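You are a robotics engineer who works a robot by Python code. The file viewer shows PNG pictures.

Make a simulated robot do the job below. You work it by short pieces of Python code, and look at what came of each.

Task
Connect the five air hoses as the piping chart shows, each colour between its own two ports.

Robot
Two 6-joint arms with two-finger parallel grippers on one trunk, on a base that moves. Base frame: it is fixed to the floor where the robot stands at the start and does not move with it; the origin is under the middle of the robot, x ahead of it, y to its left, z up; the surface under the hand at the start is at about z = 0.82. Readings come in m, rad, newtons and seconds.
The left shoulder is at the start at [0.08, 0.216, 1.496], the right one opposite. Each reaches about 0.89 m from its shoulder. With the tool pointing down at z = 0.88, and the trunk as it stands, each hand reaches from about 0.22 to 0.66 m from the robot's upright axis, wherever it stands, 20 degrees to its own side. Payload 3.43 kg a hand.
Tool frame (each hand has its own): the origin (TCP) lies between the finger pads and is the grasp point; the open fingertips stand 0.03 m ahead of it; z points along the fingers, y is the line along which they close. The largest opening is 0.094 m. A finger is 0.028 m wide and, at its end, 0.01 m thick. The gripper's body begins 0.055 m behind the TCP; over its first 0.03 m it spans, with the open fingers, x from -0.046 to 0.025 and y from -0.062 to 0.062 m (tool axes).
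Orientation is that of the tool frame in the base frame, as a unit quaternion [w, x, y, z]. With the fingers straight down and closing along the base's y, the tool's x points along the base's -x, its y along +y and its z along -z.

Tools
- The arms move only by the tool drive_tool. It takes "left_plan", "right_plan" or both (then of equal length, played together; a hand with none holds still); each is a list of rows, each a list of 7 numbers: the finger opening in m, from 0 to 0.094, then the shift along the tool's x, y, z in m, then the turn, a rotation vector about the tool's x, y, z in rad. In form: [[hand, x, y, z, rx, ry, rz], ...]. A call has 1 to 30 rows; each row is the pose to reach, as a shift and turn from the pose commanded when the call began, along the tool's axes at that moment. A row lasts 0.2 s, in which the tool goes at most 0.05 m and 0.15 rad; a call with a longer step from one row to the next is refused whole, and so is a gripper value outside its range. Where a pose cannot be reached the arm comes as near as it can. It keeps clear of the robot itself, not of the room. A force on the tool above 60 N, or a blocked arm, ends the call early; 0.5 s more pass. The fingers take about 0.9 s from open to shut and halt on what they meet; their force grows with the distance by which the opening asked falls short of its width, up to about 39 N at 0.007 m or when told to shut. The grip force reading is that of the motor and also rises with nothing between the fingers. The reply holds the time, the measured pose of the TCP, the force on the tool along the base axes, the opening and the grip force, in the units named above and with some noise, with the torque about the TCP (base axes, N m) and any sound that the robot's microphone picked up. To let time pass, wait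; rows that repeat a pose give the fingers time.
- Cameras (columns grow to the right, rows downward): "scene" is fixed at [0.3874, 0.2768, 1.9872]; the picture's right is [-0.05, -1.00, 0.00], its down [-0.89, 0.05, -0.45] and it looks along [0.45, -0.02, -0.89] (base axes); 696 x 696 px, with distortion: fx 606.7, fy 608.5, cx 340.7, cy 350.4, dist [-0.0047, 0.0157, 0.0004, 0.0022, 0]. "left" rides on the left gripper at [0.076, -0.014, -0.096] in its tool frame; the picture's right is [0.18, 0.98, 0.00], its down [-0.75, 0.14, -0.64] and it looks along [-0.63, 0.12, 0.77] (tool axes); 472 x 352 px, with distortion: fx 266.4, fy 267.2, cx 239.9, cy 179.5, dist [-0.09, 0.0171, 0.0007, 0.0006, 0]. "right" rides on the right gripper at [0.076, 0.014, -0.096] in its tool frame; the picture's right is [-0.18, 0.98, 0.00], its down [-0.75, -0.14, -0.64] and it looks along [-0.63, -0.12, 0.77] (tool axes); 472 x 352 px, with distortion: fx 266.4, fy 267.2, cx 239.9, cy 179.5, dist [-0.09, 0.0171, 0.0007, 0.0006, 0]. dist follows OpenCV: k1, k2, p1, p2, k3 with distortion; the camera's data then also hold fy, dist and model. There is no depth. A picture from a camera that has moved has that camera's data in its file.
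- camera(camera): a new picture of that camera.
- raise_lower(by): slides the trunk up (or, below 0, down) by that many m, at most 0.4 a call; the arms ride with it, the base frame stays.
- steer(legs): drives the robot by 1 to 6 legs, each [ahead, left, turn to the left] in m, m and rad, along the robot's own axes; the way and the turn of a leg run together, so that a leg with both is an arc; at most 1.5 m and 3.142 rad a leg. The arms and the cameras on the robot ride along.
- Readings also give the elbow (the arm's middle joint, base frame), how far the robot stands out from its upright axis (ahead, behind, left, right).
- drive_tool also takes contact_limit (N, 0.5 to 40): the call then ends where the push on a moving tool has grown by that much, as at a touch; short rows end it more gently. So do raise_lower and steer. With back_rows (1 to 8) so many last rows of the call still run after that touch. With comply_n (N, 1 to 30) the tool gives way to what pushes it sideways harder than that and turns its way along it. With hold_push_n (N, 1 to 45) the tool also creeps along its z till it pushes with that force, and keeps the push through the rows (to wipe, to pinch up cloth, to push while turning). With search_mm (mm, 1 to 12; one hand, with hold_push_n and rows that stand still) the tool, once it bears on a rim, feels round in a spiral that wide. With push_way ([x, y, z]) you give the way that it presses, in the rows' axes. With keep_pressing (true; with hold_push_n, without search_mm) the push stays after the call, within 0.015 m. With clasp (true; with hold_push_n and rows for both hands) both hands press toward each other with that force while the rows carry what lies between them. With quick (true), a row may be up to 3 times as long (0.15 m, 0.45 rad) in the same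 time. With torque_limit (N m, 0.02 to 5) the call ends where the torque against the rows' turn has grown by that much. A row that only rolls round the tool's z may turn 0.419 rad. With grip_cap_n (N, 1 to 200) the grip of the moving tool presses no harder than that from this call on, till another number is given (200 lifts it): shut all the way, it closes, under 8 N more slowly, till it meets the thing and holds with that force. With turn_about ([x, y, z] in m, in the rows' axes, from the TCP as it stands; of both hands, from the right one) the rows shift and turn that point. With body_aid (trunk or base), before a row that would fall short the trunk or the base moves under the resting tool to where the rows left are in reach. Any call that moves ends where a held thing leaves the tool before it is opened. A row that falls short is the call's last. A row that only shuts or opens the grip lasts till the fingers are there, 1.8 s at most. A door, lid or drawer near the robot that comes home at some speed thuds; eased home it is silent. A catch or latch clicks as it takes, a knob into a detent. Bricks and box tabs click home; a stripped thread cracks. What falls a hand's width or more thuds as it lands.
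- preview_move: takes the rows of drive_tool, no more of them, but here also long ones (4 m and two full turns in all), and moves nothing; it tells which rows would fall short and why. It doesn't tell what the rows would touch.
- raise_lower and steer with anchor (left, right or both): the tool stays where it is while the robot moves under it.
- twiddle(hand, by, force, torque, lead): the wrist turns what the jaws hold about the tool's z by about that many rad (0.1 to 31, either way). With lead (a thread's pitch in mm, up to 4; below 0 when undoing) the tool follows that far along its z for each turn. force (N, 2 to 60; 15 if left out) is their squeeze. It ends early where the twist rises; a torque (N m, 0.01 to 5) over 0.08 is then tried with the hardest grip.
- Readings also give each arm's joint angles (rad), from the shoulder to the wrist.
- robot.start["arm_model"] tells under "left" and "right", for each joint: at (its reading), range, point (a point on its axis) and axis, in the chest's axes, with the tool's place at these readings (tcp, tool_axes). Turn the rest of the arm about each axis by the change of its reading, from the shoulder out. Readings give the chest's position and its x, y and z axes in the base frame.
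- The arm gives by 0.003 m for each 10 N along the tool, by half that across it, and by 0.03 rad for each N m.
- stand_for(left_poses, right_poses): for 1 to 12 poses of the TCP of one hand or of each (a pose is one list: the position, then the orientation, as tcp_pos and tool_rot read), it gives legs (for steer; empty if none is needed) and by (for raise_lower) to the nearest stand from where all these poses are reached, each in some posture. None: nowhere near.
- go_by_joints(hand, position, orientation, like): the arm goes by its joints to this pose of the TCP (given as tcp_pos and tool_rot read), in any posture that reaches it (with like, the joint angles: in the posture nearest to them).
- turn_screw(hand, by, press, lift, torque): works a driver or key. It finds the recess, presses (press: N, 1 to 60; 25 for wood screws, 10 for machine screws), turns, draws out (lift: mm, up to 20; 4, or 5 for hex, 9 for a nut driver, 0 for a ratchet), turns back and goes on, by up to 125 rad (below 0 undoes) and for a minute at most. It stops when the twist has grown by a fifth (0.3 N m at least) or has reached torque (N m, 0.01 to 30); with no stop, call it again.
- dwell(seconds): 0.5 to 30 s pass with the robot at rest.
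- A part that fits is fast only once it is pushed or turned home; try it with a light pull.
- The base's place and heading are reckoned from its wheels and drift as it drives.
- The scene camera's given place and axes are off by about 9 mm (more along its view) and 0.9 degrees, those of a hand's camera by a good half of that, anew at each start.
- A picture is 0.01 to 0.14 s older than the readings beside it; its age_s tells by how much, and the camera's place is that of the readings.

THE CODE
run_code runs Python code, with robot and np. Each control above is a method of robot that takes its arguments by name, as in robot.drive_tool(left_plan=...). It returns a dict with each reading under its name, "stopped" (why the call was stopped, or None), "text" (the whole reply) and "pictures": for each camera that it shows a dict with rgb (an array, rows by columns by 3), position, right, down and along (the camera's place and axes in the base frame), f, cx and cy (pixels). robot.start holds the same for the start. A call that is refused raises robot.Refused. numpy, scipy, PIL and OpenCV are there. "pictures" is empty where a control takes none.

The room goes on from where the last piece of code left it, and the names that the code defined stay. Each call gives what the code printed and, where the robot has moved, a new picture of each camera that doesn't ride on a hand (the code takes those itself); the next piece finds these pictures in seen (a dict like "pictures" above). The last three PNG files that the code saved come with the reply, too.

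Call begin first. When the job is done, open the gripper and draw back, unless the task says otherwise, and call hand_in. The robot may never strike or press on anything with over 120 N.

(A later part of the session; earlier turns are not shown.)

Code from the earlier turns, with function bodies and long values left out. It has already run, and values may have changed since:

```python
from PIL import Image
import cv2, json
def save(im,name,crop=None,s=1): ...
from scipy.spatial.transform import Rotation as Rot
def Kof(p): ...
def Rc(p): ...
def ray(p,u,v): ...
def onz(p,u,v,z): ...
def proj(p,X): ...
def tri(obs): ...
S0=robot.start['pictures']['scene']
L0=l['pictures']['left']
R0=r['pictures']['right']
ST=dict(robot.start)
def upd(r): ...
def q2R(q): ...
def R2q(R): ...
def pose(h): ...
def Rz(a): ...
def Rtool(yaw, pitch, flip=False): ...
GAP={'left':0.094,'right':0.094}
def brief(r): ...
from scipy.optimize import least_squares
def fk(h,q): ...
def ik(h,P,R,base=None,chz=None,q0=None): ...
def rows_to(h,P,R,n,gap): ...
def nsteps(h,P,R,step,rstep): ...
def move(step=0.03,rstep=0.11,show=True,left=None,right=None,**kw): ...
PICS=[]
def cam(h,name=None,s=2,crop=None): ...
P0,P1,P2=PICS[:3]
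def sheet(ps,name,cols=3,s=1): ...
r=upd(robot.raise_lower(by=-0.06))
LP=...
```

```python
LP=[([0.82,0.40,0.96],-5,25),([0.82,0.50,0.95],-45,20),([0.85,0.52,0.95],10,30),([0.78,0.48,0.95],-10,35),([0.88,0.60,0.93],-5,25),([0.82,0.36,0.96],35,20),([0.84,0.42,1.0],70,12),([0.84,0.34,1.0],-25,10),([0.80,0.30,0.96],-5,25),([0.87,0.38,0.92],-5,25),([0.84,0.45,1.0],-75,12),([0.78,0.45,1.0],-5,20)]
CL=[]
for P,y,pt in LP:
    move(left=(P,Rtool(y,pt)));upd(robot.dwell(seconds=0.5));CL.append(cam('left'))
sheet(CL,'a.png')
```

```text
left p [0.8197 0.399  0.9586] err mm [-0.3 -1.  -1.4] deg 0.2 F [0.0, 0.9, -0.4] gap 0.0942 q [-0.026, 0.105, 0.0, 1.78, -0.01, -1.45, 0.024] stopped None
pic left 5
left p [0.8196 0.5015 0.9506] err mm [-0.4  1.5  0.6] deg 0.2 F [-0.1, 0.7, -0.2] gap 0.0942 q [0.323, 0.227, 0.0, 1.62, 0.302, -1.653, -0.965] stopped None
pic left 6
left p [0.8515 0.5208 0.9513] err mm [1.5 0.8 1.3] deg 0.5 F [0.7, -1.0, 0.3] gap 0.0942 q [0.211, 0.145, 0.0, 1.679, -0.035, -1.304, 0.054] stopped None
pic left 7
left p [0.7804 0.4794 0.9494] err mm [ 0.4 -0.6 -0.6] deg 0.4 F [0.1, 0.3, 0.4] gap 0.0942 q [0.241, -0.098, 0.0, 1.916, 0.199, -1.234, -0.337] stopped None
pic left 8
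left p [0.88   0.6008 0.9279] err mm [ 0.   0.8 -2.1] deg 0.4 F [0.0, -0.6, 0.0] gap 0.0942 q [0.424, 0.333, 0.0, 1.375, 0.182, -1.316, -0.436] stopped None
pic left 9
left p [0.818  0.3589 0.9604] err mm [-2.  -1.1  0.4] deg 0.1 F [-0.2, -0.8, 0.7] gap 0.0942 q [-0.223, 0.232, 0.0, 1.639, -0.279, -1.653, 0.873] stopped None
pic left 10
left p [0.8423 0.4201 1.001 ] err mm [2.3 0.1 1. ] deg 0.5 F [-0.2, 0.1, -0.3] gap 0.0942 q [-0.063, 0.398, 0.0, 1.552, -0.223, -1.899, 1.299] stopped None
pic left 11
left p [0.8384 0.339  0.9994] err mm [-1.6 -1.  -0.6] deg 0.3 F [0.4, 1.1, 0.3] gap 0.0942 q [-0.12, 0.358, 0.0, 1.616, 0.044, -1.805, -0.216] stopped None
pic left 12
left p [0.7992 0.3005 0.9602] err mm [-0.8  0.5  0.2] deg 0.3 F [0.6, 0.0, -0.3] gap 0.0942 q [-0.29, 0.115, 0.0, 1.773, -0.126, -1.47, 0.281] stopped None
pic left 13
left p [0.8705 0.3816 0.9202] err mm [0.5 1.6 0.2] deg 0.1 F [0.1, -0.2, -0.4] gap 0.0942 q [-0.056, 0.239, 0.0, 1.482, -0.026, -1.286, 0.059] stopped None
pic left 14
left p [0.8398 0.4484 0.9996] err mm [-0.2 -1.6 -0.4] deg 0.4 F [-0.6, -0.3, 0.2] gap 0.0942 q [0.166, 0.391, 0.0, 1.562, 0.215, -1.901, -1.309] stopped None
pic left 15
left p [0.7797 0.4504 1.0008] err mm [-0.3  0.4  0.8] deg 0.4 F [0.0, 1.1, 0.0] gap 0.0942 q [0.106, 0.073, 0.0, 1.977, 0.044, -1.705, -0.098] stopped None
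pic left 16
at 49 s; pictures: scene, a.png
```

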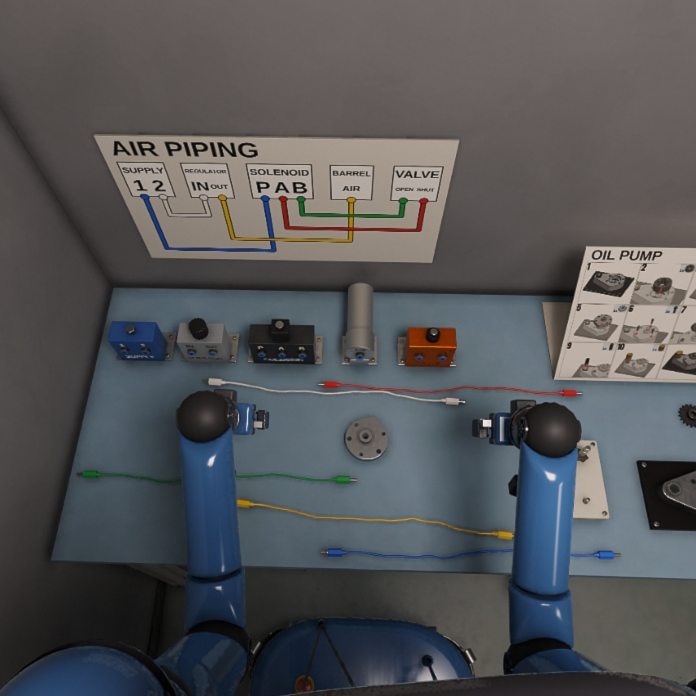

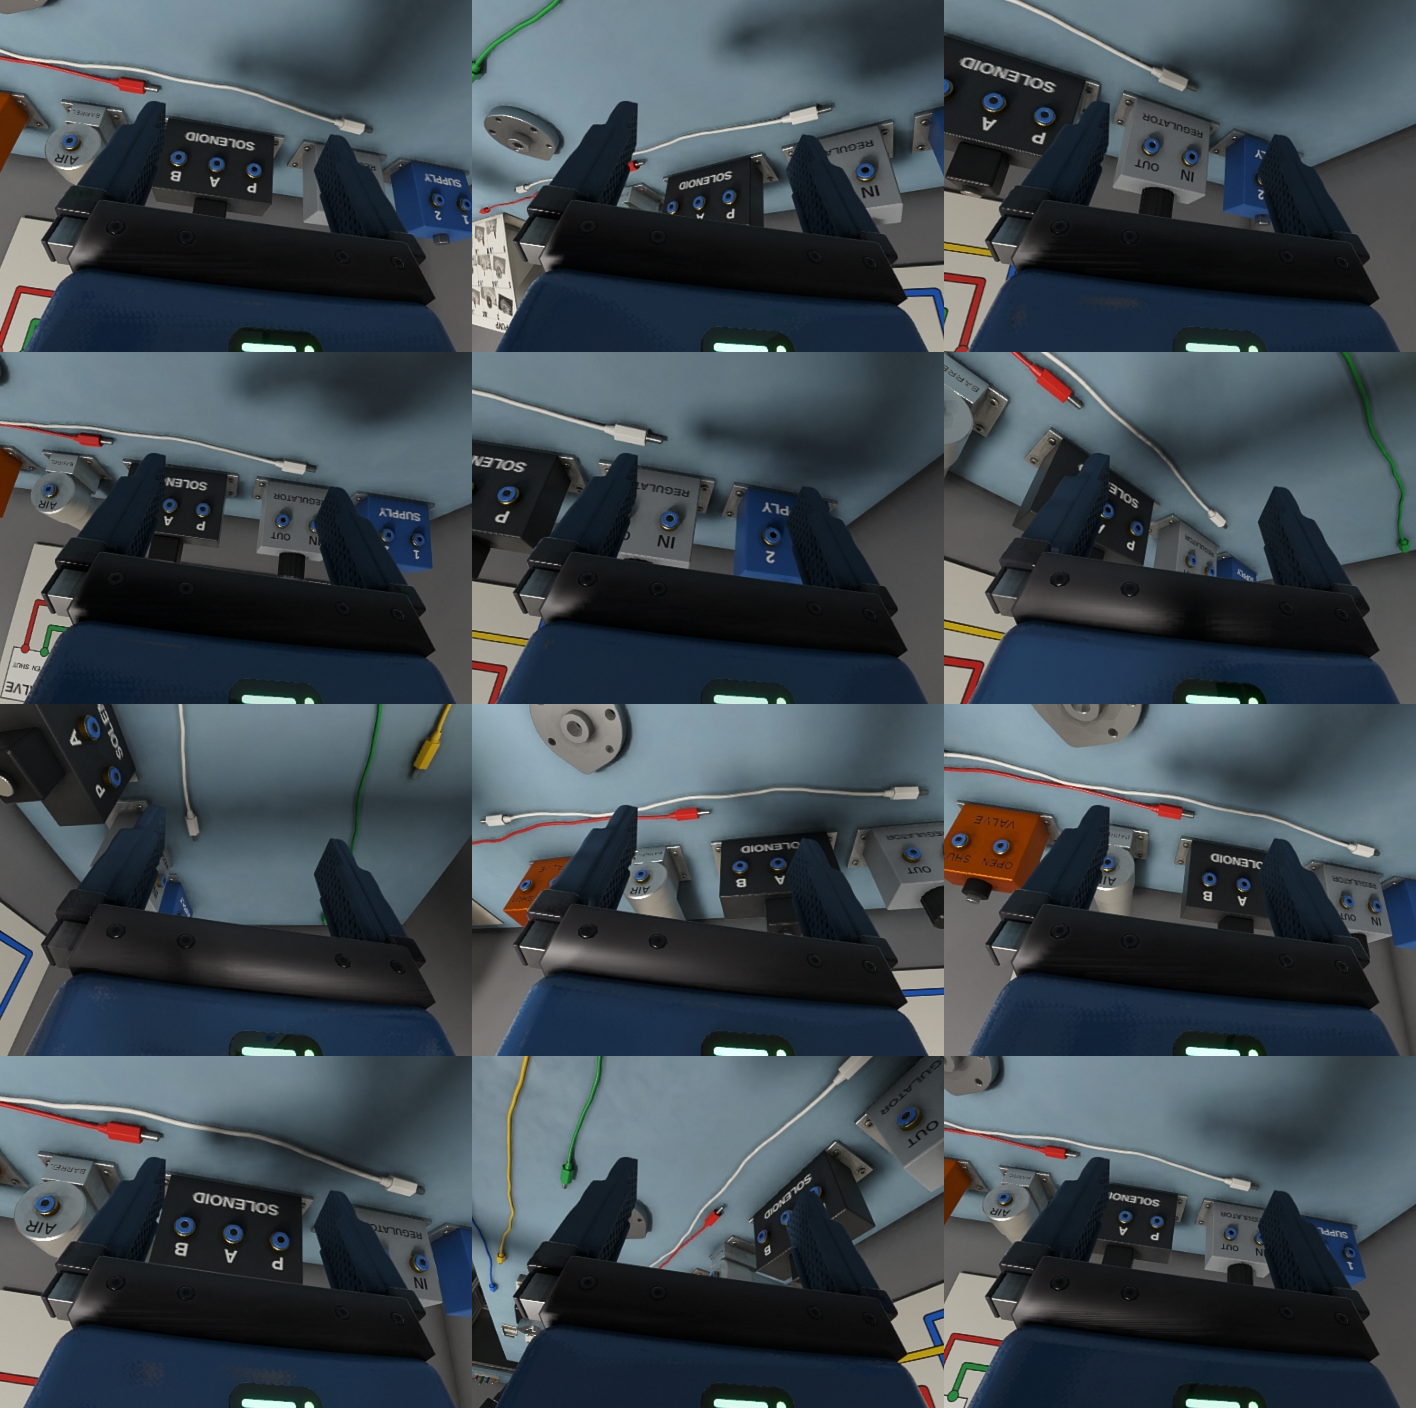

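```python
from scipy import ndimage as ndi
def holes(p):
    # dark bores surrounded by a bright blue ring
    im=cv2.resize(p['rgb'],None,fx=4,fy=4,interpolation=cv2.INTER_CUBIC).astype(float)
    B=im[...,2];bl=im[...,2]-im[...,0]
    out=[]
    for th in (110,95,80,125,140):
        m=(B>th)&(bl>40)
        f=ndi.binary_fill_holes(m)&~m
        lab,n=ndi.label(f)
        for i,sl in enumerate(ndi.find_objects(lab)):
            mm=lab[sl]==i+1;a=mm.sum()
            if a<25 or a>2500: continue
            if np.median(B[sl][mm])>th: continue
            w=np.clip(th-B[sl],0,25)*mm
            if w.sum()==0: continue
            cy,cx=ndi.center_of_mass(w);u=(cx+sl[1].start+.5)/4-.5;v=(cy+sl[0].start+.5)/4-.5
            if all(np.hypot(u-o[0],v-o[1])>3 for o in out): out.append((u,v,a/16,th))
    return out
ims=[]
for p in CL:
    p['holes']=holes(p);im=p['rgb'].copy()
    for u,v,a,th in p['holes']: cv2.circle(im,(int(round(u)),int(round(v))),13,(255,0,0),1)
    ims.append(im[:240]);print(p['id'],[(round(u,1),round(v,1),round(a),t) for u,v,a,t in p['holes']])
sheet(ims,'a.png')
save(CL[9]['rgb'],'b.png',(90,50,310,220),6)
```

```text
5 [(np.float64(69.1), np.float64(140.0), 37, 110), (np.float64(178.0), np.float64(156.8), 38, 110), (np.float64(216.4), np.float64(162.8), 39, 110), (np.float64(254.0), np.float64(168.8), 36, 110), (np.float64(439.2), np.float64(199.1), 30, 110), (np.float64(466.6), np.float64(203.6), 31, 110), (np.float64(431.8), np.float64(173.1), 7, 80), (np.float64(439.1), np.float64(174.6), 2, 80), (np.float64(440.5), np.float64(184.1), 6, 80), (np.float64(448.0), np.float64(185.3), 2, 80), (np.float64(395.8), np.float64(204.9), 8, 80), (np.float64(40.1), np.float64(332.2), 3, 80)]
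6 [(np.float64(392.7), np.float64(169.8), 59, 110), (np.float64(255.8), np.float64(195.8), 30, 110), (np.float64(225.5), np.float64(201.4), 24, 110), (np.float64(198.9), np.float64(206.2), 21, 110)]
7 [(np.float64(49.1), np.float64(100.4), 72, 110), (np.float64(100.0), np.float64(114.4), 63, 110), (np.float64(207.7), np.float64(144.8), 52, 110), (np.float64(247.6), np.float64(156.3), 49, 110)]
8 [(np.float64(47.8), np.float64(136.6), 32, 110), (np.float64(169.0), np.float64(152.3), 39, 110), (np.float64(202.4), np.float64(156.7), 37, 110), (np.float64(282.6), np.float64(167.8), 40, 110), (np.float64(388.3), np.float64(182.5), 30, 95), (np.float64(419.2), np.float64(186.9), 29, 95), (np.float64(417.1), np.float64(207.2), 5, 80)]
9 [(np.float64(34.1), np.float64(141.0), 62, 110), (np.float64(197.2), np.float64(166.3), 62, 110), (np.float64(300.7), np.float64(182.8), 59, 95), (np.float64(33.8), np.float64(336.2), 2, 80), (np.float64(27.5), np.float64(348.3), 2, 80)]
10 [(np.float64(193.7), np.float64(175.4), 32, 95), (np.float64(267.8), np.float64(218.9), 11, 80)]
11 [(np.float64(94.1), np.float64(23.0), 66, 110), (np.float64(116.1), np.float64(72.2), 44, 95), (np.float64(99.5), np.float64(295.0), 2, 80), (np.float64(66.4), np.float64(306.3), 2, 80), (np.float64(279.1), np.float64(323.9), 2, 80)]
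12 [(np.float64(267.5), np.float64(161.0), 31, 110), (np.float64(168.3), np.float64(169.4), 23, 110), (np.float64(440.9), np.float64(147.5), 34, 95), (np.float64(305.7), np.float64(157.9), 37, 95)]
13 [(np.float64(14.2), np.float64(134.7), 29, 110), (np.float64(55.9), np.float64(141.1), 30, 110), (np.float64(265.4), np.float64(174.0), 36, 110), (np.float64(299.8), np.float64(179.6), 32, 110), (np.float64(404.9), np.float64(196.6), 27, 110), (np.float64(433.3), np.float64(201.4), 28, 110)]
14 [(np.float64(44.7), np.float64(146.8), 64, 110), (np.float64(184.3), np.float64(168.3), 60, 110), (np.float64(233.2), np.float64(175.9), 58, 110), (np.float64(280.4), np.float64(183.3), 67, 110), (np.float64(422.2), np.float64(205.8), 49, 110), (np.float64(42.0), np.float64(334.5), 2, 80), (np.float64(36.3), np.float64(347.3), 12, 80)]
15 [(np.float64(312.2), np.float64(160.2), 21, 95), (np.float64(288.7), np.float64(179.5), 17, 95), (np.float64(433.3), np.float64(59.6), 76, 80), (np.float64(17.2), np.float64(229.0), 2, 140)]
16 [(np.float64(59.0), np.float64(140.4), 26, 110), (np.float64(180.8), np.float64(159.3), 26, 110), (np.float64(212.7), np.float64(164.3), 26, 110), (np.float64(286.9), np.float64(176.2), 28, 110), (np.float64(406.5), np.float64(195.5), 21, 95), (np.float64(398.3), np.float64(182.2), 2, 80), (np.float64(402.0), np.float64(183.2), 2, 80)]
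at 49 s; pictures: a.png, b.png
```

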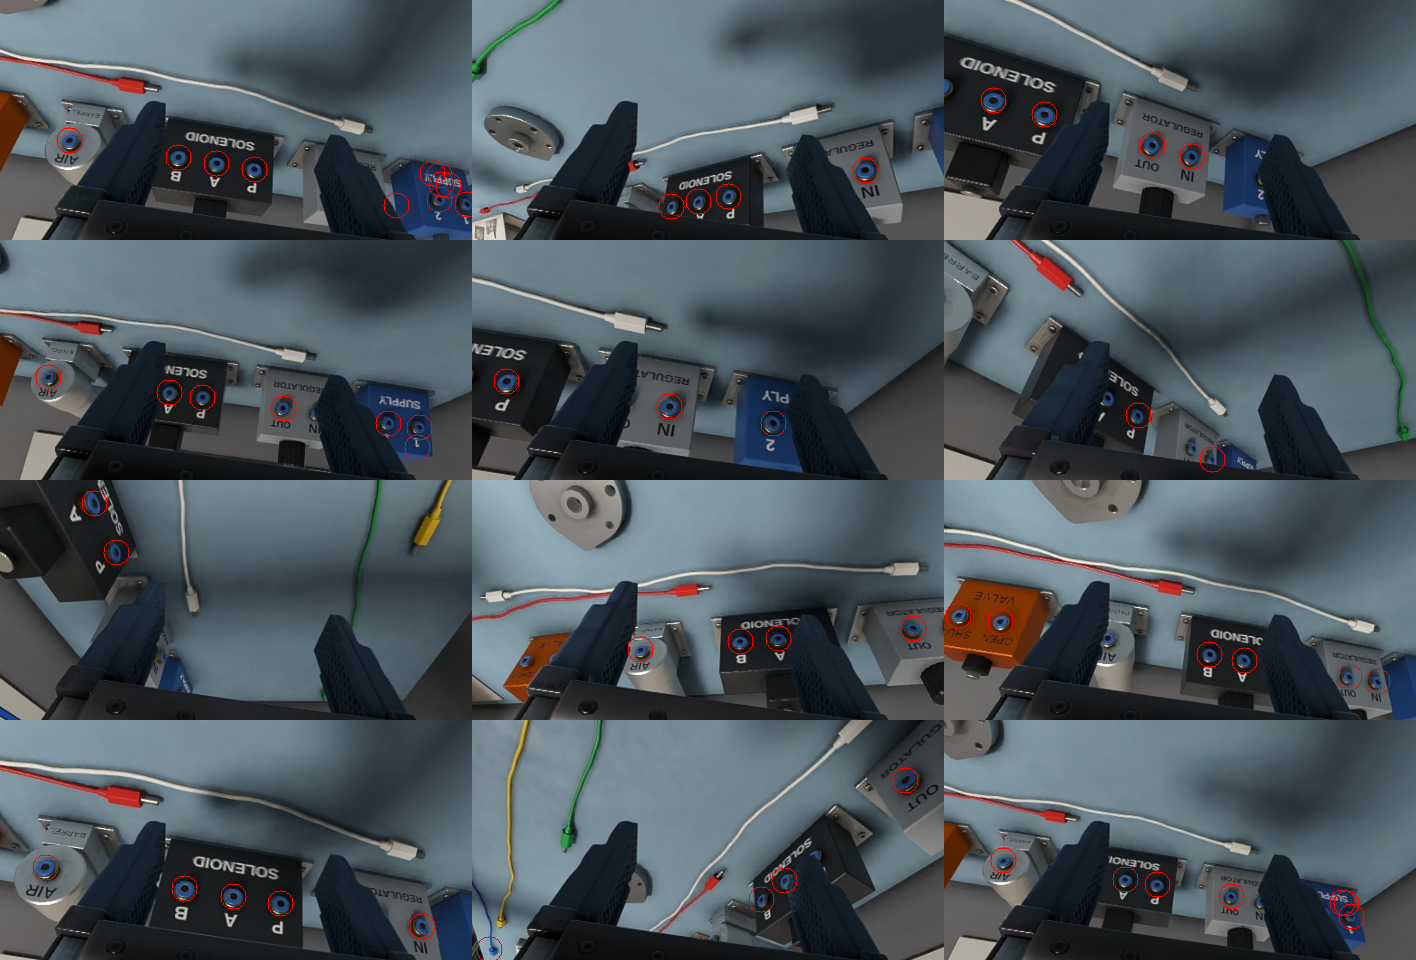

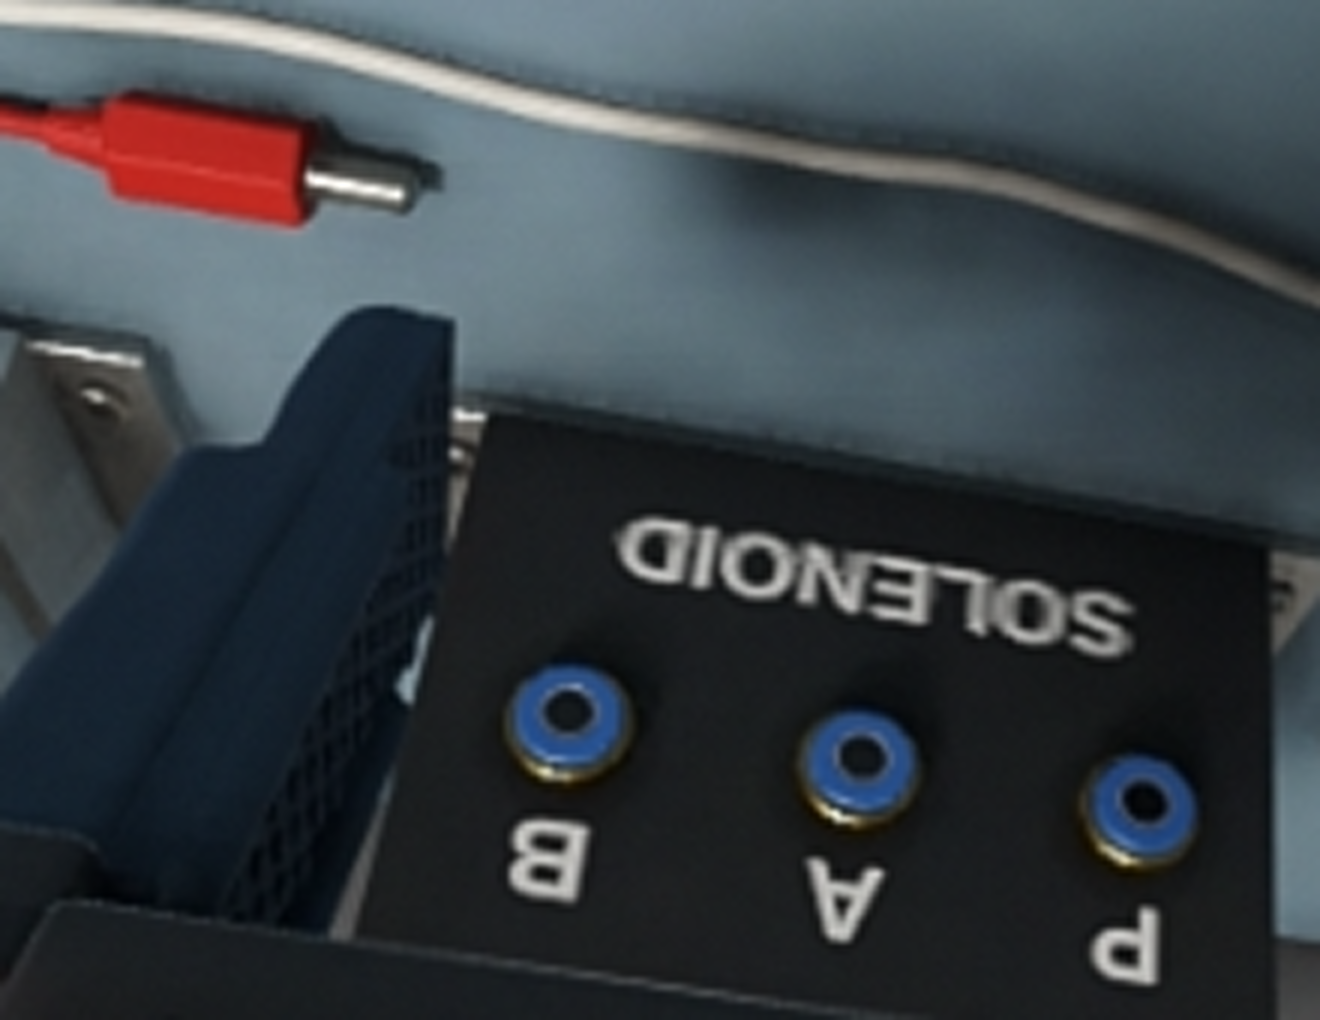

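```python
move(left=([0.78,0.60,1.02],Rtool(-5,20)))
RP=[([0.79,0.07,0.97],-5,25),([0.82,0.03,0.97],30,20),([0.83,0.15,0.95],-5,30),([0.86,0.08,0.92],-5,25),([0.82,0.20,0.97],-45,20),([0.84,0.22,1.0],-75,12),([0.80,0.30,0.96],-5,25),([0.87,0.37,0.93],-5,25),([0.84,0.26,0.97],35,18),([0.84,0.16,1.0],70,12),([0.78,0.22,0.96],10,35),([0.78,0.15,1.01],-5,20)]
CR=[]
for P,y,pt in RP:
    move(right=(P,Rtool(y,pt)));upd(robot.dwell(seconds=0.5));CR.append(cam('right'))
ims=[]
for p in CR:
    p['holes']=holes(p);im=p['rgb'].copy()
    for u,v,a,th in p['holes']: cv2.circle(im,(int(round(u)),int(round(v))),13,(255,0,0),1)
    ims.append(im[:260])
sheet(ims,'a.png')
```

```text
left p [0.7809 0.599  1.022 ] err mm [ 0.9 -1.   2. ] deg 0.3 F [-0.3, 0.2, 0.6] gap 0.0942 q [0.487, 0.175, 0.0, 1.916, 0.161, -1.775, -0.421] stopped None
right p [0.7909 0.0708 0.9687] err mm [ 0.9  0.8 -1.3] deg 0.1 F [-0.2, 0.1, 0.0] gap 0.0939 q [-0.227, 0.138, 0.0, 1.772, -0.096, -1.482, 0.215] stopped None
pic right 17
right p [0.8188 0.0286 0.9711] err mm [-1.2 -1.4  1.1] deg 0.3 F [-0.3, 0.1, 0.1] gap 0.0939 q [-0.024, 0.283, 0.0, 1.604, 0.195, -1.595, -0.555] stopped None
pic right 18
right p [0.831  0.1515 0.9511] err mm [1.  1.5 1.1] deg 0.4 F [0.6, 0.1, 0.7] gap 0.0939 q [-0.407, 0.239, 0.0, 1.55, -0.209, -1.3, 0.41] stopped None
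pic right 19
right p [0.8591 0.0775 0.9188] err mm [-0.9 -2.5 -1.2] deg 0.2 F [0.5, -0.1, -0.3] gap 0.0939 q [-0.227, 0.318, 0.0, 1.37, -0.101, -1.267, 0.236] stopped None
pic right 20
right p [0.821  0.2033 0.9708] err mm [1.  3.3 0.8] deg 0.2 F [0.0, 0.3, 0.7] gap 0.0939 q [-0.548, 0.473, 0.0, 1.316, -0.326, -1.669, 1.192] stopped None
pic right 21
right p [0.8404 0.2198 1.0013] err mm [ 0.4 -0.2  1.3] deg 0.1 F [-0.3, -0.6, 0.5] gap 0.0939 q [-0.518, 0.665, 0.0, 1.103, -0.211, -1.799, 1.696] stopped None
pic right 22
right p [0.8004 0.2999 0.9591] err mm [ 0.4 -0.1 -0.9] deg 0.2 F [0.2, -0.5, 0.7] gap 0.0939 q [-0.705, 0.401, 0.0, 1.368, -0.283, -1.433, 0.695] stopped None
pic right 23
right p [0.8689 0.3691 0.9277] err mm [-1.1 -0.9 -2.3] deg 0.3 F [0.7, -0.1, 0.4] gap 0.0939 q [-0.731, 0.792, 0.0, 0.602, -0.321, -1.08, 0.836] stopped None
pic right 24
right p [0.8386 0.261  0.9723] err mm [-1.4  1.   2.3] deg 0.5 F [-0.6, 0.0, -0.3] gap 0.0939 q [-0.492, 0.48, 0.0, 1.318, 0.059, -1.485, -0.209] stopped None
pic right 25
right p [0.8394 0.1588 1.001 ] err mm [-0.6 -1.2  1. ] deg 0.5 F [-0.6, -1.0, -0.2] gap 0.0939 q [-0.272, 0.515, 0.0, 1.374, 0.19, -1.778, -0.983] stopped None
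pic right 26
right p [0.7804 0.2193 0.9612] err mm [ 0.4 -0.7  1.2] deg 0.4 F [0.2, -0.8, -0.2] gap 0.0939 q [-0.553, 0.119, 0.0, 1.721, -0.175, -1.248, 0.291] stopped None
pic right 27
right p [0.7792 0.1498 1.0106] err mm [-0.8 -0.2  0.6] deg 0.3 F [0.2, 0.4, 0.2] gap 0.0939 q [-0.414, 0.243, 0.0, 1.801, -0.141, -1.728, 0.37] stopped None
pic right 28
at 77 s; pictures: scene, a.png
```

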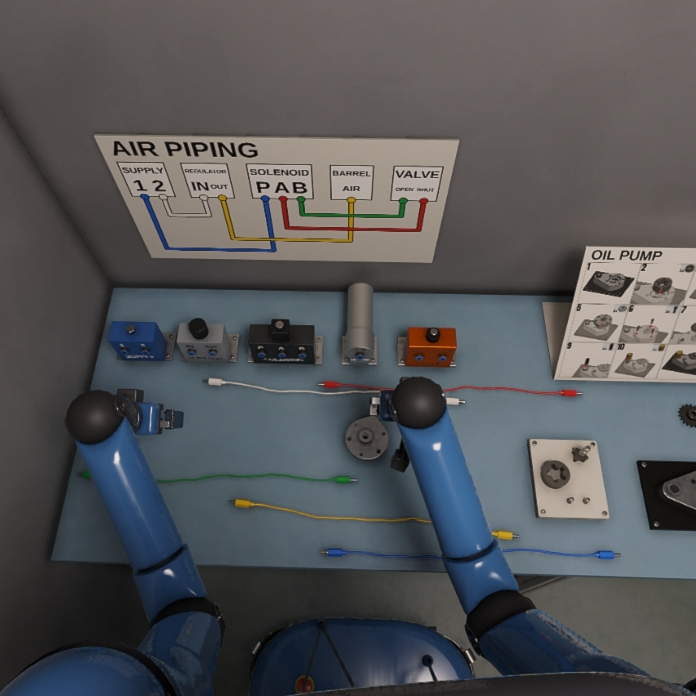

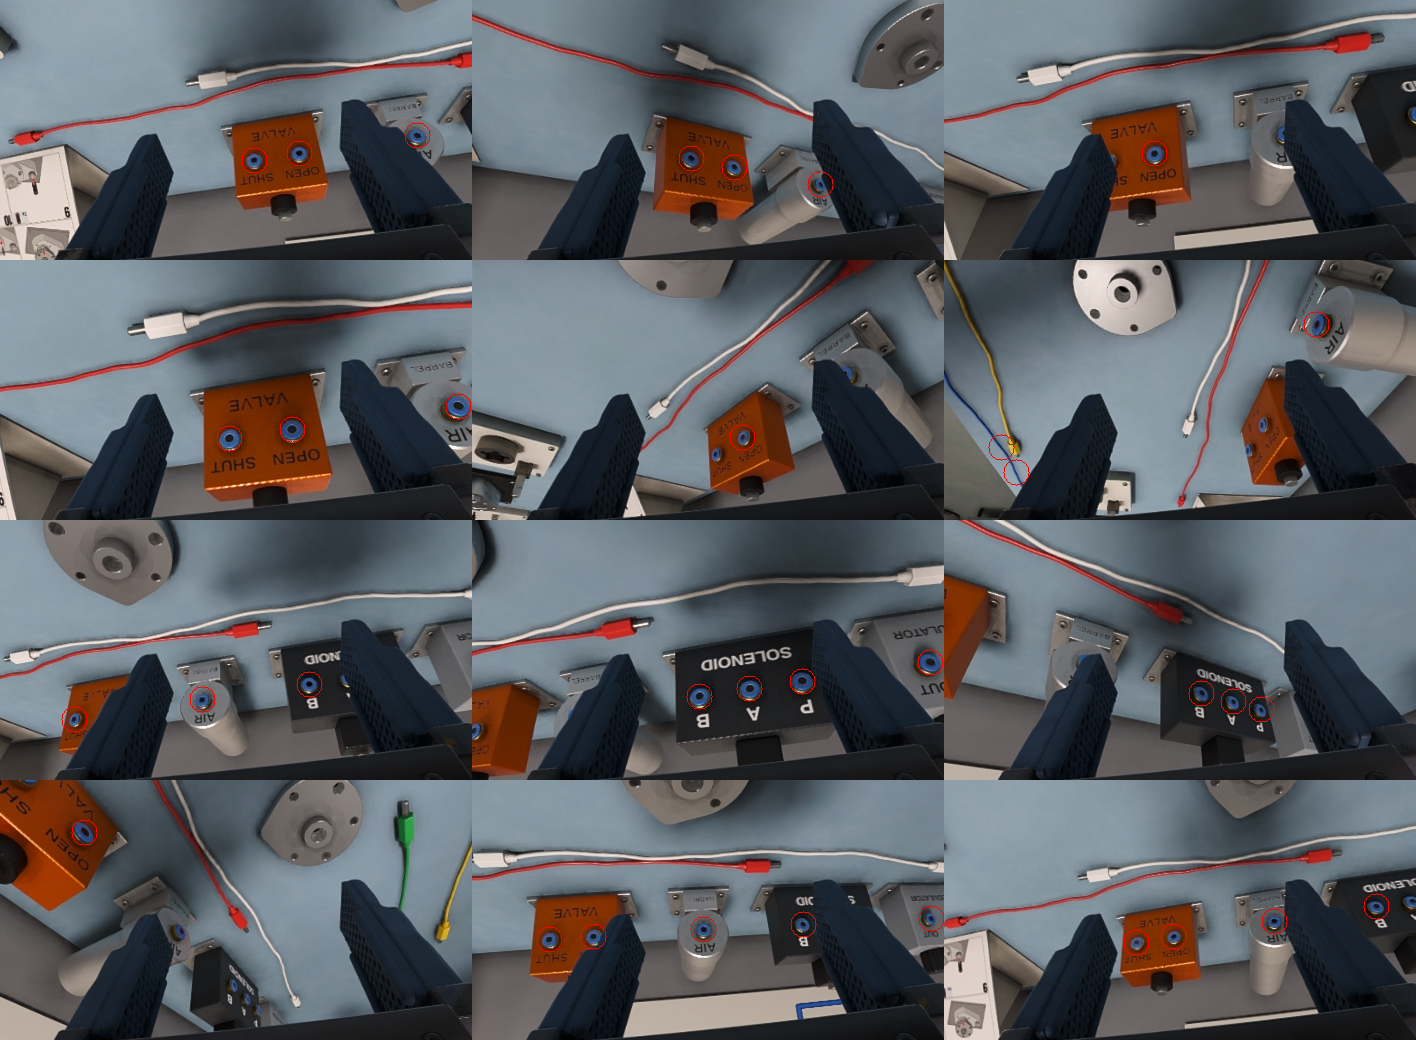

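```python
names=['1','2','IN','OUT','P','A','B','AIR','OPEN','SHUT']
g=lambda i:PICS[i]
init={'P':tri([(g(5),254,168.8),(g(14),280.4,183.3),(g(7),100,114.4)])[0],'A':tri([(g(5),216.4,162.8),(g(14),233.2,175.9),(g(7),49.1,100.4)])[0],
'B':tri([(g(5),178,156.8),(g(6),198.9,206.2),(g(13),265.4,174)])[0],'AIR':tri([(g(5),69.1,140),(g(12),168.3,169.4),(g(8),47.8,136.6)])[0],
'OUT':tri([(g(7),207.7,144.8),(g(13),404.9,196.6),(g(8),282.6,167.8)])[0],'IN':tri([(g(7),247.6,156.3),(g(9),197.2,166.3),(g(14),422.2,205.8)])[0],
'2':tri([(g(5),439.2,199.1),(g(9),300.7,182.8)])[0]}
d=(init['IN']-init['B']);d[2]=0;d/=np.linalg.norm(d)
init['1']=init['2']+0.04*d
init['OPEN']=onz(g(13),55.9,141.1,init['A'][2]);init['SHUT']=onz(g(13),14.2,134.7,init['A'][2])
for n in names: print(n,init[n])
CAL={'left':np.zeros(6),'right':np.zeros(6)}
def cor(p,c=None,dp=None):
    if 'hand' not in p: return p
    if c is None: c=CAL[p['hand']]
    R=Rc(p);q=dict(p);pos=np.array(p['position'])+R@c[:3];R2=R@Rot.from_rotvec(c[3:]).as_matrix()
    if dp is not None:
        D=Rot.from_rotvec(dp[3:]).as_matrix();pos=p['tcp'][0]+D@(pos-p['tcp'][0])+dp[:3];R2=D@R2
    q['position']=pos;q['right'],q['down'],q['along']=R2.T;return q
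def assoc(ps,PT,tol):
    O=[]
    for p in ps:
        for n in PT:
            c=cor(p)
            if (PT[n]-c['position'])@c['along']<0.03: continue
            uv=proj(c,PT[n])[0];hs=[h for h in p['holes'] if h[2]>14]
            if not hs: continue
            ds=[np.hypot(h[0]-uv[0],h[1]-uv[1]) for h in hs];k=np.argmin(ds)
            if ds[k]<tol: O.append((p,n,hs[k][0],hs[k][1]))
    return O
PT=dict(init)
for tol in (14,6,3):
    O=assoc(CL+CR,PT,tol)
    def f(x):
        C={'left':x[:6],'right':x[6:12]};X=dict(zip(names,x[12:].reshape(-1,3)))
        cc={p['id']:cor(p,C[p['hand']]) for p in CL+CR}
        return np.r_[np.concatenate([proj(cc[p['id']],X[n])[0]-[u,v] for p,n,u,v in O]),x[:3]/.008,x[3:6]/.015,x[6:9]/.008,x[9:12]/.015]
    s=least_squares(f,np.r_[CAL['left'],CAL['right'],np.concatenate([PT[n] for n in names])],loss='soft_l1',x_scale=0.001)
    CAL={'left':s.x[:6],'right':s.x[6:12]};PT=dict(zip(names,s.x[12:].reshape(-1,3)))
    print(len(O),'rms',np.sqrt(np.mean(s.fun[:-12]**2)),CAL)
cov=np.linalg.inv(s.jac.T@s.jac)*np.mean(s.fun[:-12]**2);print(np.sqrt(np.diag(cov))[:18])
for n in names: print(n,PT[n])
res=s.fun[:-12].reshape(-1,2)
for p in CL+CR: print(p['id'],[(o[1],np.round(r_,1).tolist()) for o,r_ in zip(O,res) if o[0] is p])
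```

```text
1 [0.9945 0.7009 0.8764]
2 [0.9903 0.6611 0.8764]
IN [0.981  0.5663 0.8753]
OUT [0.9781 0.522  0.8769]
P [0.9774 0.4217 0.8702]
A [0.9744 0.3784 0.8693]
B [0.9571 0.3368 0.8774]
AIR [0.9518 0.2197 0.8731]
OPEN [0.948  0.0949 0.8693]
SHUT [0.9426 0.0473 0.8693]
76 rms 1.8919311689088376 {'left': array([-0.0035,  0.0054, -0.0114,  0.0063,  0.0016, -0.0143]), 'right': array([-0.004 ,  0.0001,  0.0029, -0.0064, -0.0086, -0.0025])}
81 rms 0.48747977522229036 {'left': array([-0.0029,  0.0043, -0.0112,  0.0058,  0.0013, -0.0136]), 'right': array([-0.0023, -0.0012,  0.004 , -0.0073, -0.0145, -0.003 ])}
81 rms 0.4874797892764154 {'left': array([-0.0029,  0.0043, -0.0112,  0.0058,  0.0013, -0.0136]), 'right': array([-0.0023, -0.0012,  0.004 , -0.0073, -0.0145, -0.003 ])}
[0.0005 0.0009 0.0005 0.0018 0.0015 0.001  0.0006 0.0009 0.0005 0.0022 0.0018 0.0013 0.0021 0.0018 0.0012 0.0015 0.0008 0.0011]
1 [0.9823 0.7001 0.8831]
2 [0.9803 0.658  0.8822]
IN [0.9725 0.5628 0.882 ]
OUT [0.9698 0.5187 0.8818]
P [0.9617 0.4177 0.8816]
A [0.9584 0.3758 0.8817]
B [0.9545 0.3339 0.8818]
AIR [0.9449 0.2165 0.8817]
OPEN [0.9353 0.0958 0.882 ]
SHUT [0.9315 0.048  0.8817]
5 [('1', [-0.0, 0.1]), ('2', [-0.0, -0.1]), ('P', [0.1, -0.2]), ('A', [0.3, -0.1]), ('B', [0.2, -0.2]), ('AIR', [0.3, -0.5])]
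6 [('IN', [-0.3, -0.2]), ('P', [-0.1, 0.0]), ('A', [0.1, 0.1]), ('B', [-0.1, 0.2])]
7 [('IN', [-0.4, 0.4]), ('OUT', [-0.8, 0.4]), ('P', [-1.1, -0.0]), ('A', [-1.1, -0.0])]
8 [('1', [-0.1, -0.0]), ('2', [0.4, -0.3]), ('OUT', [0.3, -0.3]), ('P', [0.0, -0.1]), ('A', [0.1, -0.0]), ('AIR', [-0.4, -0.0])]
9 [('2', [-0.3, 0.4]), ('IN', [0.3, 0.4]), ('P', [0.0, 0.2])]
10 [('P', [-0.0, 1.0])]
11 [('P', [0.0, -0.5]), ('A', [0.3, -0.4])]
12 [('OUT', [0.3, -0.1]), ('A', [-0.1, 0.0]), ('B', [-0.3, -0.1]), ('AIR', [-0.4, -0.2])]
13 [('IN', [-0.2, -0.4]), ('OUT', [-0.7, -0.3]), ('A', [-0.3, -0.3]), ('B', [-0.0, -0.3]), ('OPEN', [0.0, -0.2]), ('SHUT', [0.1, -0.3])]
14 [('IN', [0.4, -0.1]), ('P', [-0.1, 0.1]), ('A', [0.1, 0.2]), ('B', [0.2, 0.1]), ('AIR', [0.2, -0.1])]
15 [('OUT', [-0.2, 0.3]), ('A', [0.0, 0.5]), ('B', [-0.3, 0.6])]
16 [('1', [0.2, -0.0]), ('OUT', [0.9, 0.2]), ('P', [1.0, 0.2]), ('A', [1.2, 0.3]), ('AIR', [1.2, 0.3])]
17 [('AIR', [1.6, 0.3]), ('OPEN', [1.2, 0.3]), ('SHUT', [1.0, 0.0])]
18 [('AIR', [-0.6, -0.3]), ('OPEN', [-0.4, 0.0]), ('SHUT', [-0.3, -0.1])]
19 [('OPEN', [-0.1, -0.4])]
20 [('AIR', [-0.3, 0.4]), ('OPEN', [-0.7, 0.6]), ('SHUT', [-0.7, 0.4])]
21 [('OPEN', [-0.6, -1.1])]
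22 [('AIR', [-0.2, 0.5])]
23 [('B', [0.0, 0.2]), ('AIR', [0.1, 0.0]), ('SHUT', [-0.2, -0.1])]
24 [('OUT', [0.7, -0.9]), ('P', [0.6, -1.2]), ('A', [0.7, -1.0]), ('B', [0.6, -1.1])]
25 [('P', [-0.5, 0.5]), ('A', [-0.4, 0.8]), ('B', [-0.2, 0.6])]
26 [('OPEN', [-0.1, 0.3])]
27 [('OUT', [-1.0, 0.9]), ('B', [-0.7, 0.8]), ('AIR', [-0.2, 0.5]), ('OPEN', [0.1, 0.6]), ('SHUT', [0.3, 0.3])]
28 [('B', [0.2, -0.7]), ('AIR', [0.3, -0.9]), ('OPEN', [0.1, -0.6]), ('SHUT', [0.1, -0.7])]
at 77 s; pictures: none, as the robot has not moved
```

```python
def toolcam(p):
    c=cor(p);P,R=p['tcp'];q=dict(c);q['position']=R.T@(c['position']-P)
    for k in('right','down','along'): q[k]=R.T@c[k]
    return q
def onplane(p,u,v,ax,val):
    o,d=ray(p,u,v);return o+d*(val-o[ax])/d[ax]
def mark(p,pts,name,crop,s,col=(255,0,255)):
    im=cv2.resize(p['rgb'][crop[1]:crop[3],crop[0]:crop[2]],None,fx=s,fy=s,interpolation=cv2.INTER_CUBIC)
    for u,v in pts: cv2.circle(im,(int(round((u-crop[0]+.5)*s-.5)),int(round((v-crop[1]+.5)*s-.5))),2,col,-1)
    if name: Image.fromarray(im).save(name)
    return im
def gamma(p,gm=0.6):
    q=dict(p);q['rgb']=(255*(p['rgb']/255.)**gm).astype(np.uint8);return q
pts=[[x,y,z] for y in(-.047,.047) for x in(-.014,-.007,0,.007,.014) for z in(0.03,0.02,0.0)]
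for p,n in((PICS[0],'a.png'),(PICS[22],'b.png')):
    t=toolcam(p);print(t['position'],t['along'])
    mark(gamma(p),proj(t,pts),n,(100,85,400,250),4)
```

```text
[ 0.08   -0.0169 -0.1082] [-0.6253  0.1155  0.7718]
[ 0.0764  0.0126 -0.0913] [-0.634  -0.1362  0.7613]
at 77 s; pictures: a.png, b.png
```

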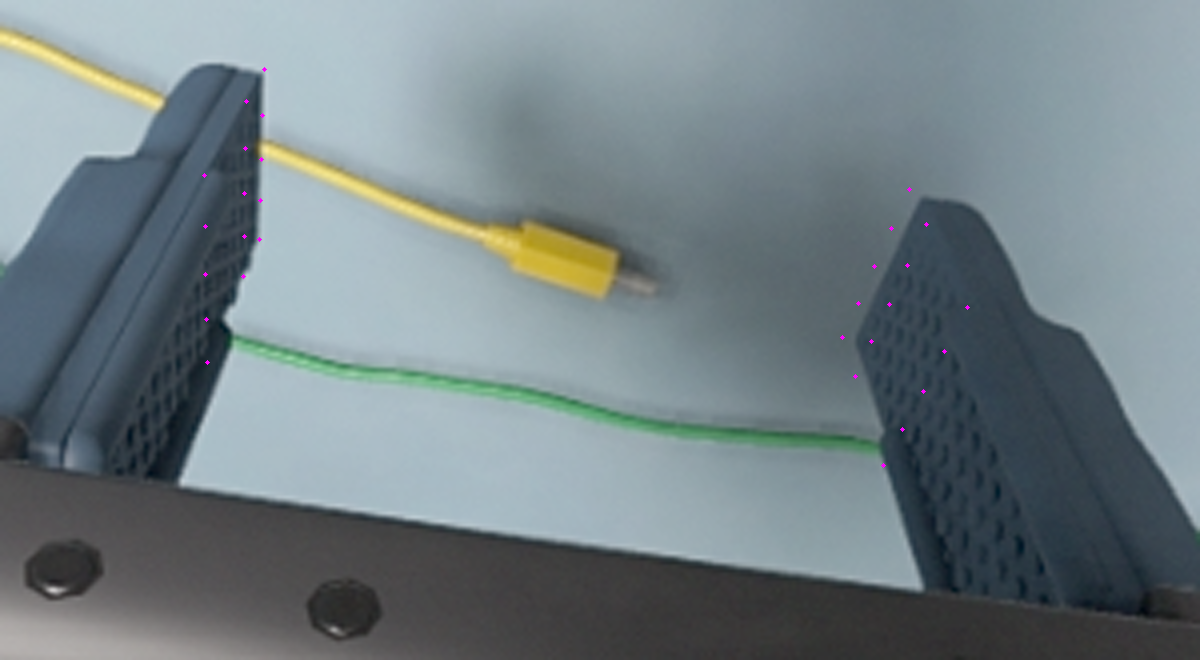

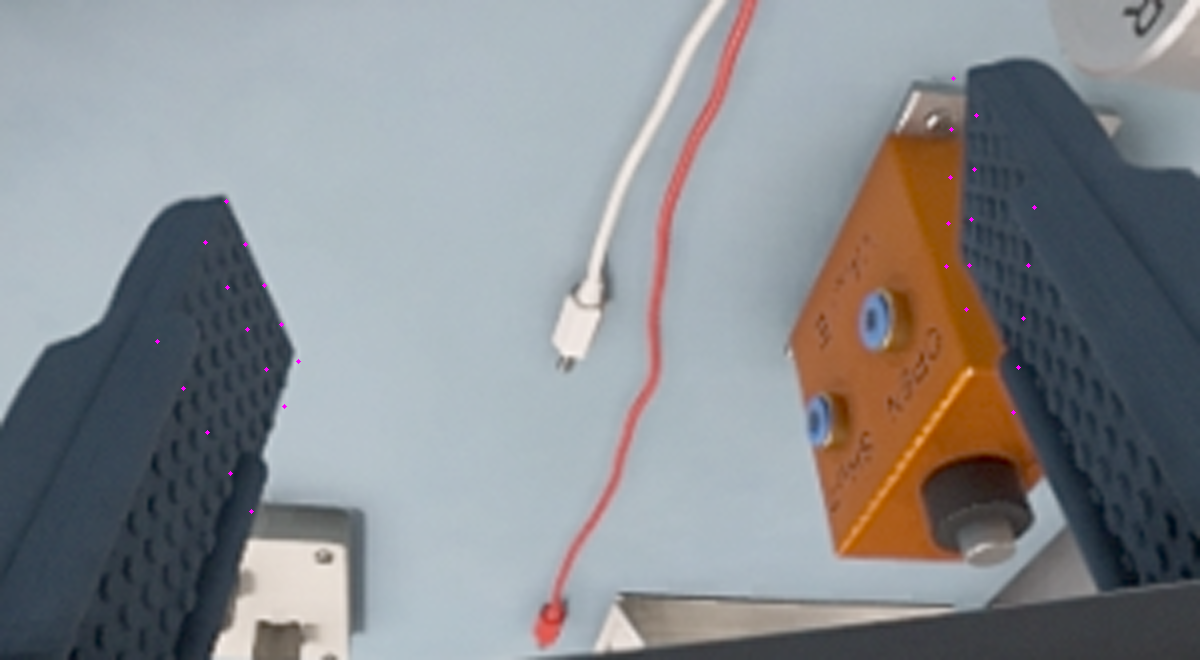

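```python
def grip(h,gap,n=1,**kw):
    GAP[h]=gap
    r=upd(robot.drive_tool(**{h+'_plan':[[gap,0,0,0,0,0,0]]*n},**kw))
    print(h,'gap',r[h+'_finger_gap'],'force',r[h+'_grip_force'],'F',r[h+'_ft_force'],'stopped',r['stopped']);return r
ims=[];FG=[]
for gap in(0.035,0.012):
    for h in('left','right'):
        grip(h,gap);upd(robot.dwell(seconds=0.5));p=cam(h);gp=ST[h+'_finger_gap'];p['gap']=gp;FG.append(p)
        pts=[[x,y,z] for y in(-gp/2,gp/2) for x in(-.014,0,.014) for z in(0.03,0.02)]
        ims.append(mark(gamma(p),proj(toolcam(p),pts),None,(175,100,305,210),5))
sheet(ims,'a.png',2)
ims=[]
for i in(14,24,13,19,23,25):
    p=PICS[i];uv=proj(cor(p),[0.90,0.29,0.828])[0].astype(int);c=(uv[0]-35,uv[1]-25,uv[0]+35,uv[1]+25);print(i,c)
    ims.append(mark(p,[],None,c,7))
sheet(ims,'b.png',3)
```

```text
left gap 0.0349 force 0.0 F [-0.6, 0.0, -0.9] stopped None
pic left 29
right gap 0.0355 force 0.0 F [-0.3, 0.5, 0.5] stopped None
pic right 30
left gap 0.0118 force 0.0 F [0.2, 0.8, 0.5] stopped None
pic left 31
right gap 0.0126 force 0.1 F [0.2, 0.0, -0.1] stopped None
pic right 32
14 (np.int64(98), np.int64(41), np.int64(168), np.int64(91))
24 (np.int64(115), np.int64(70), np.int64(185), np.int64(120))
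13 (np.int64(200), np.int64(76), np.int64(270), np.int64(126))
19 (np.int64(391), np.int64(3), np.int64(461), np.int64(53))
23 (np.int64(217), np.int64(75), np.int64(287), np.int64(125))
25 (np.int64(203), np.int64(62), np.int64(273), np.int64(112))
at 83 s; pictures: scene, a.png, b.png
```

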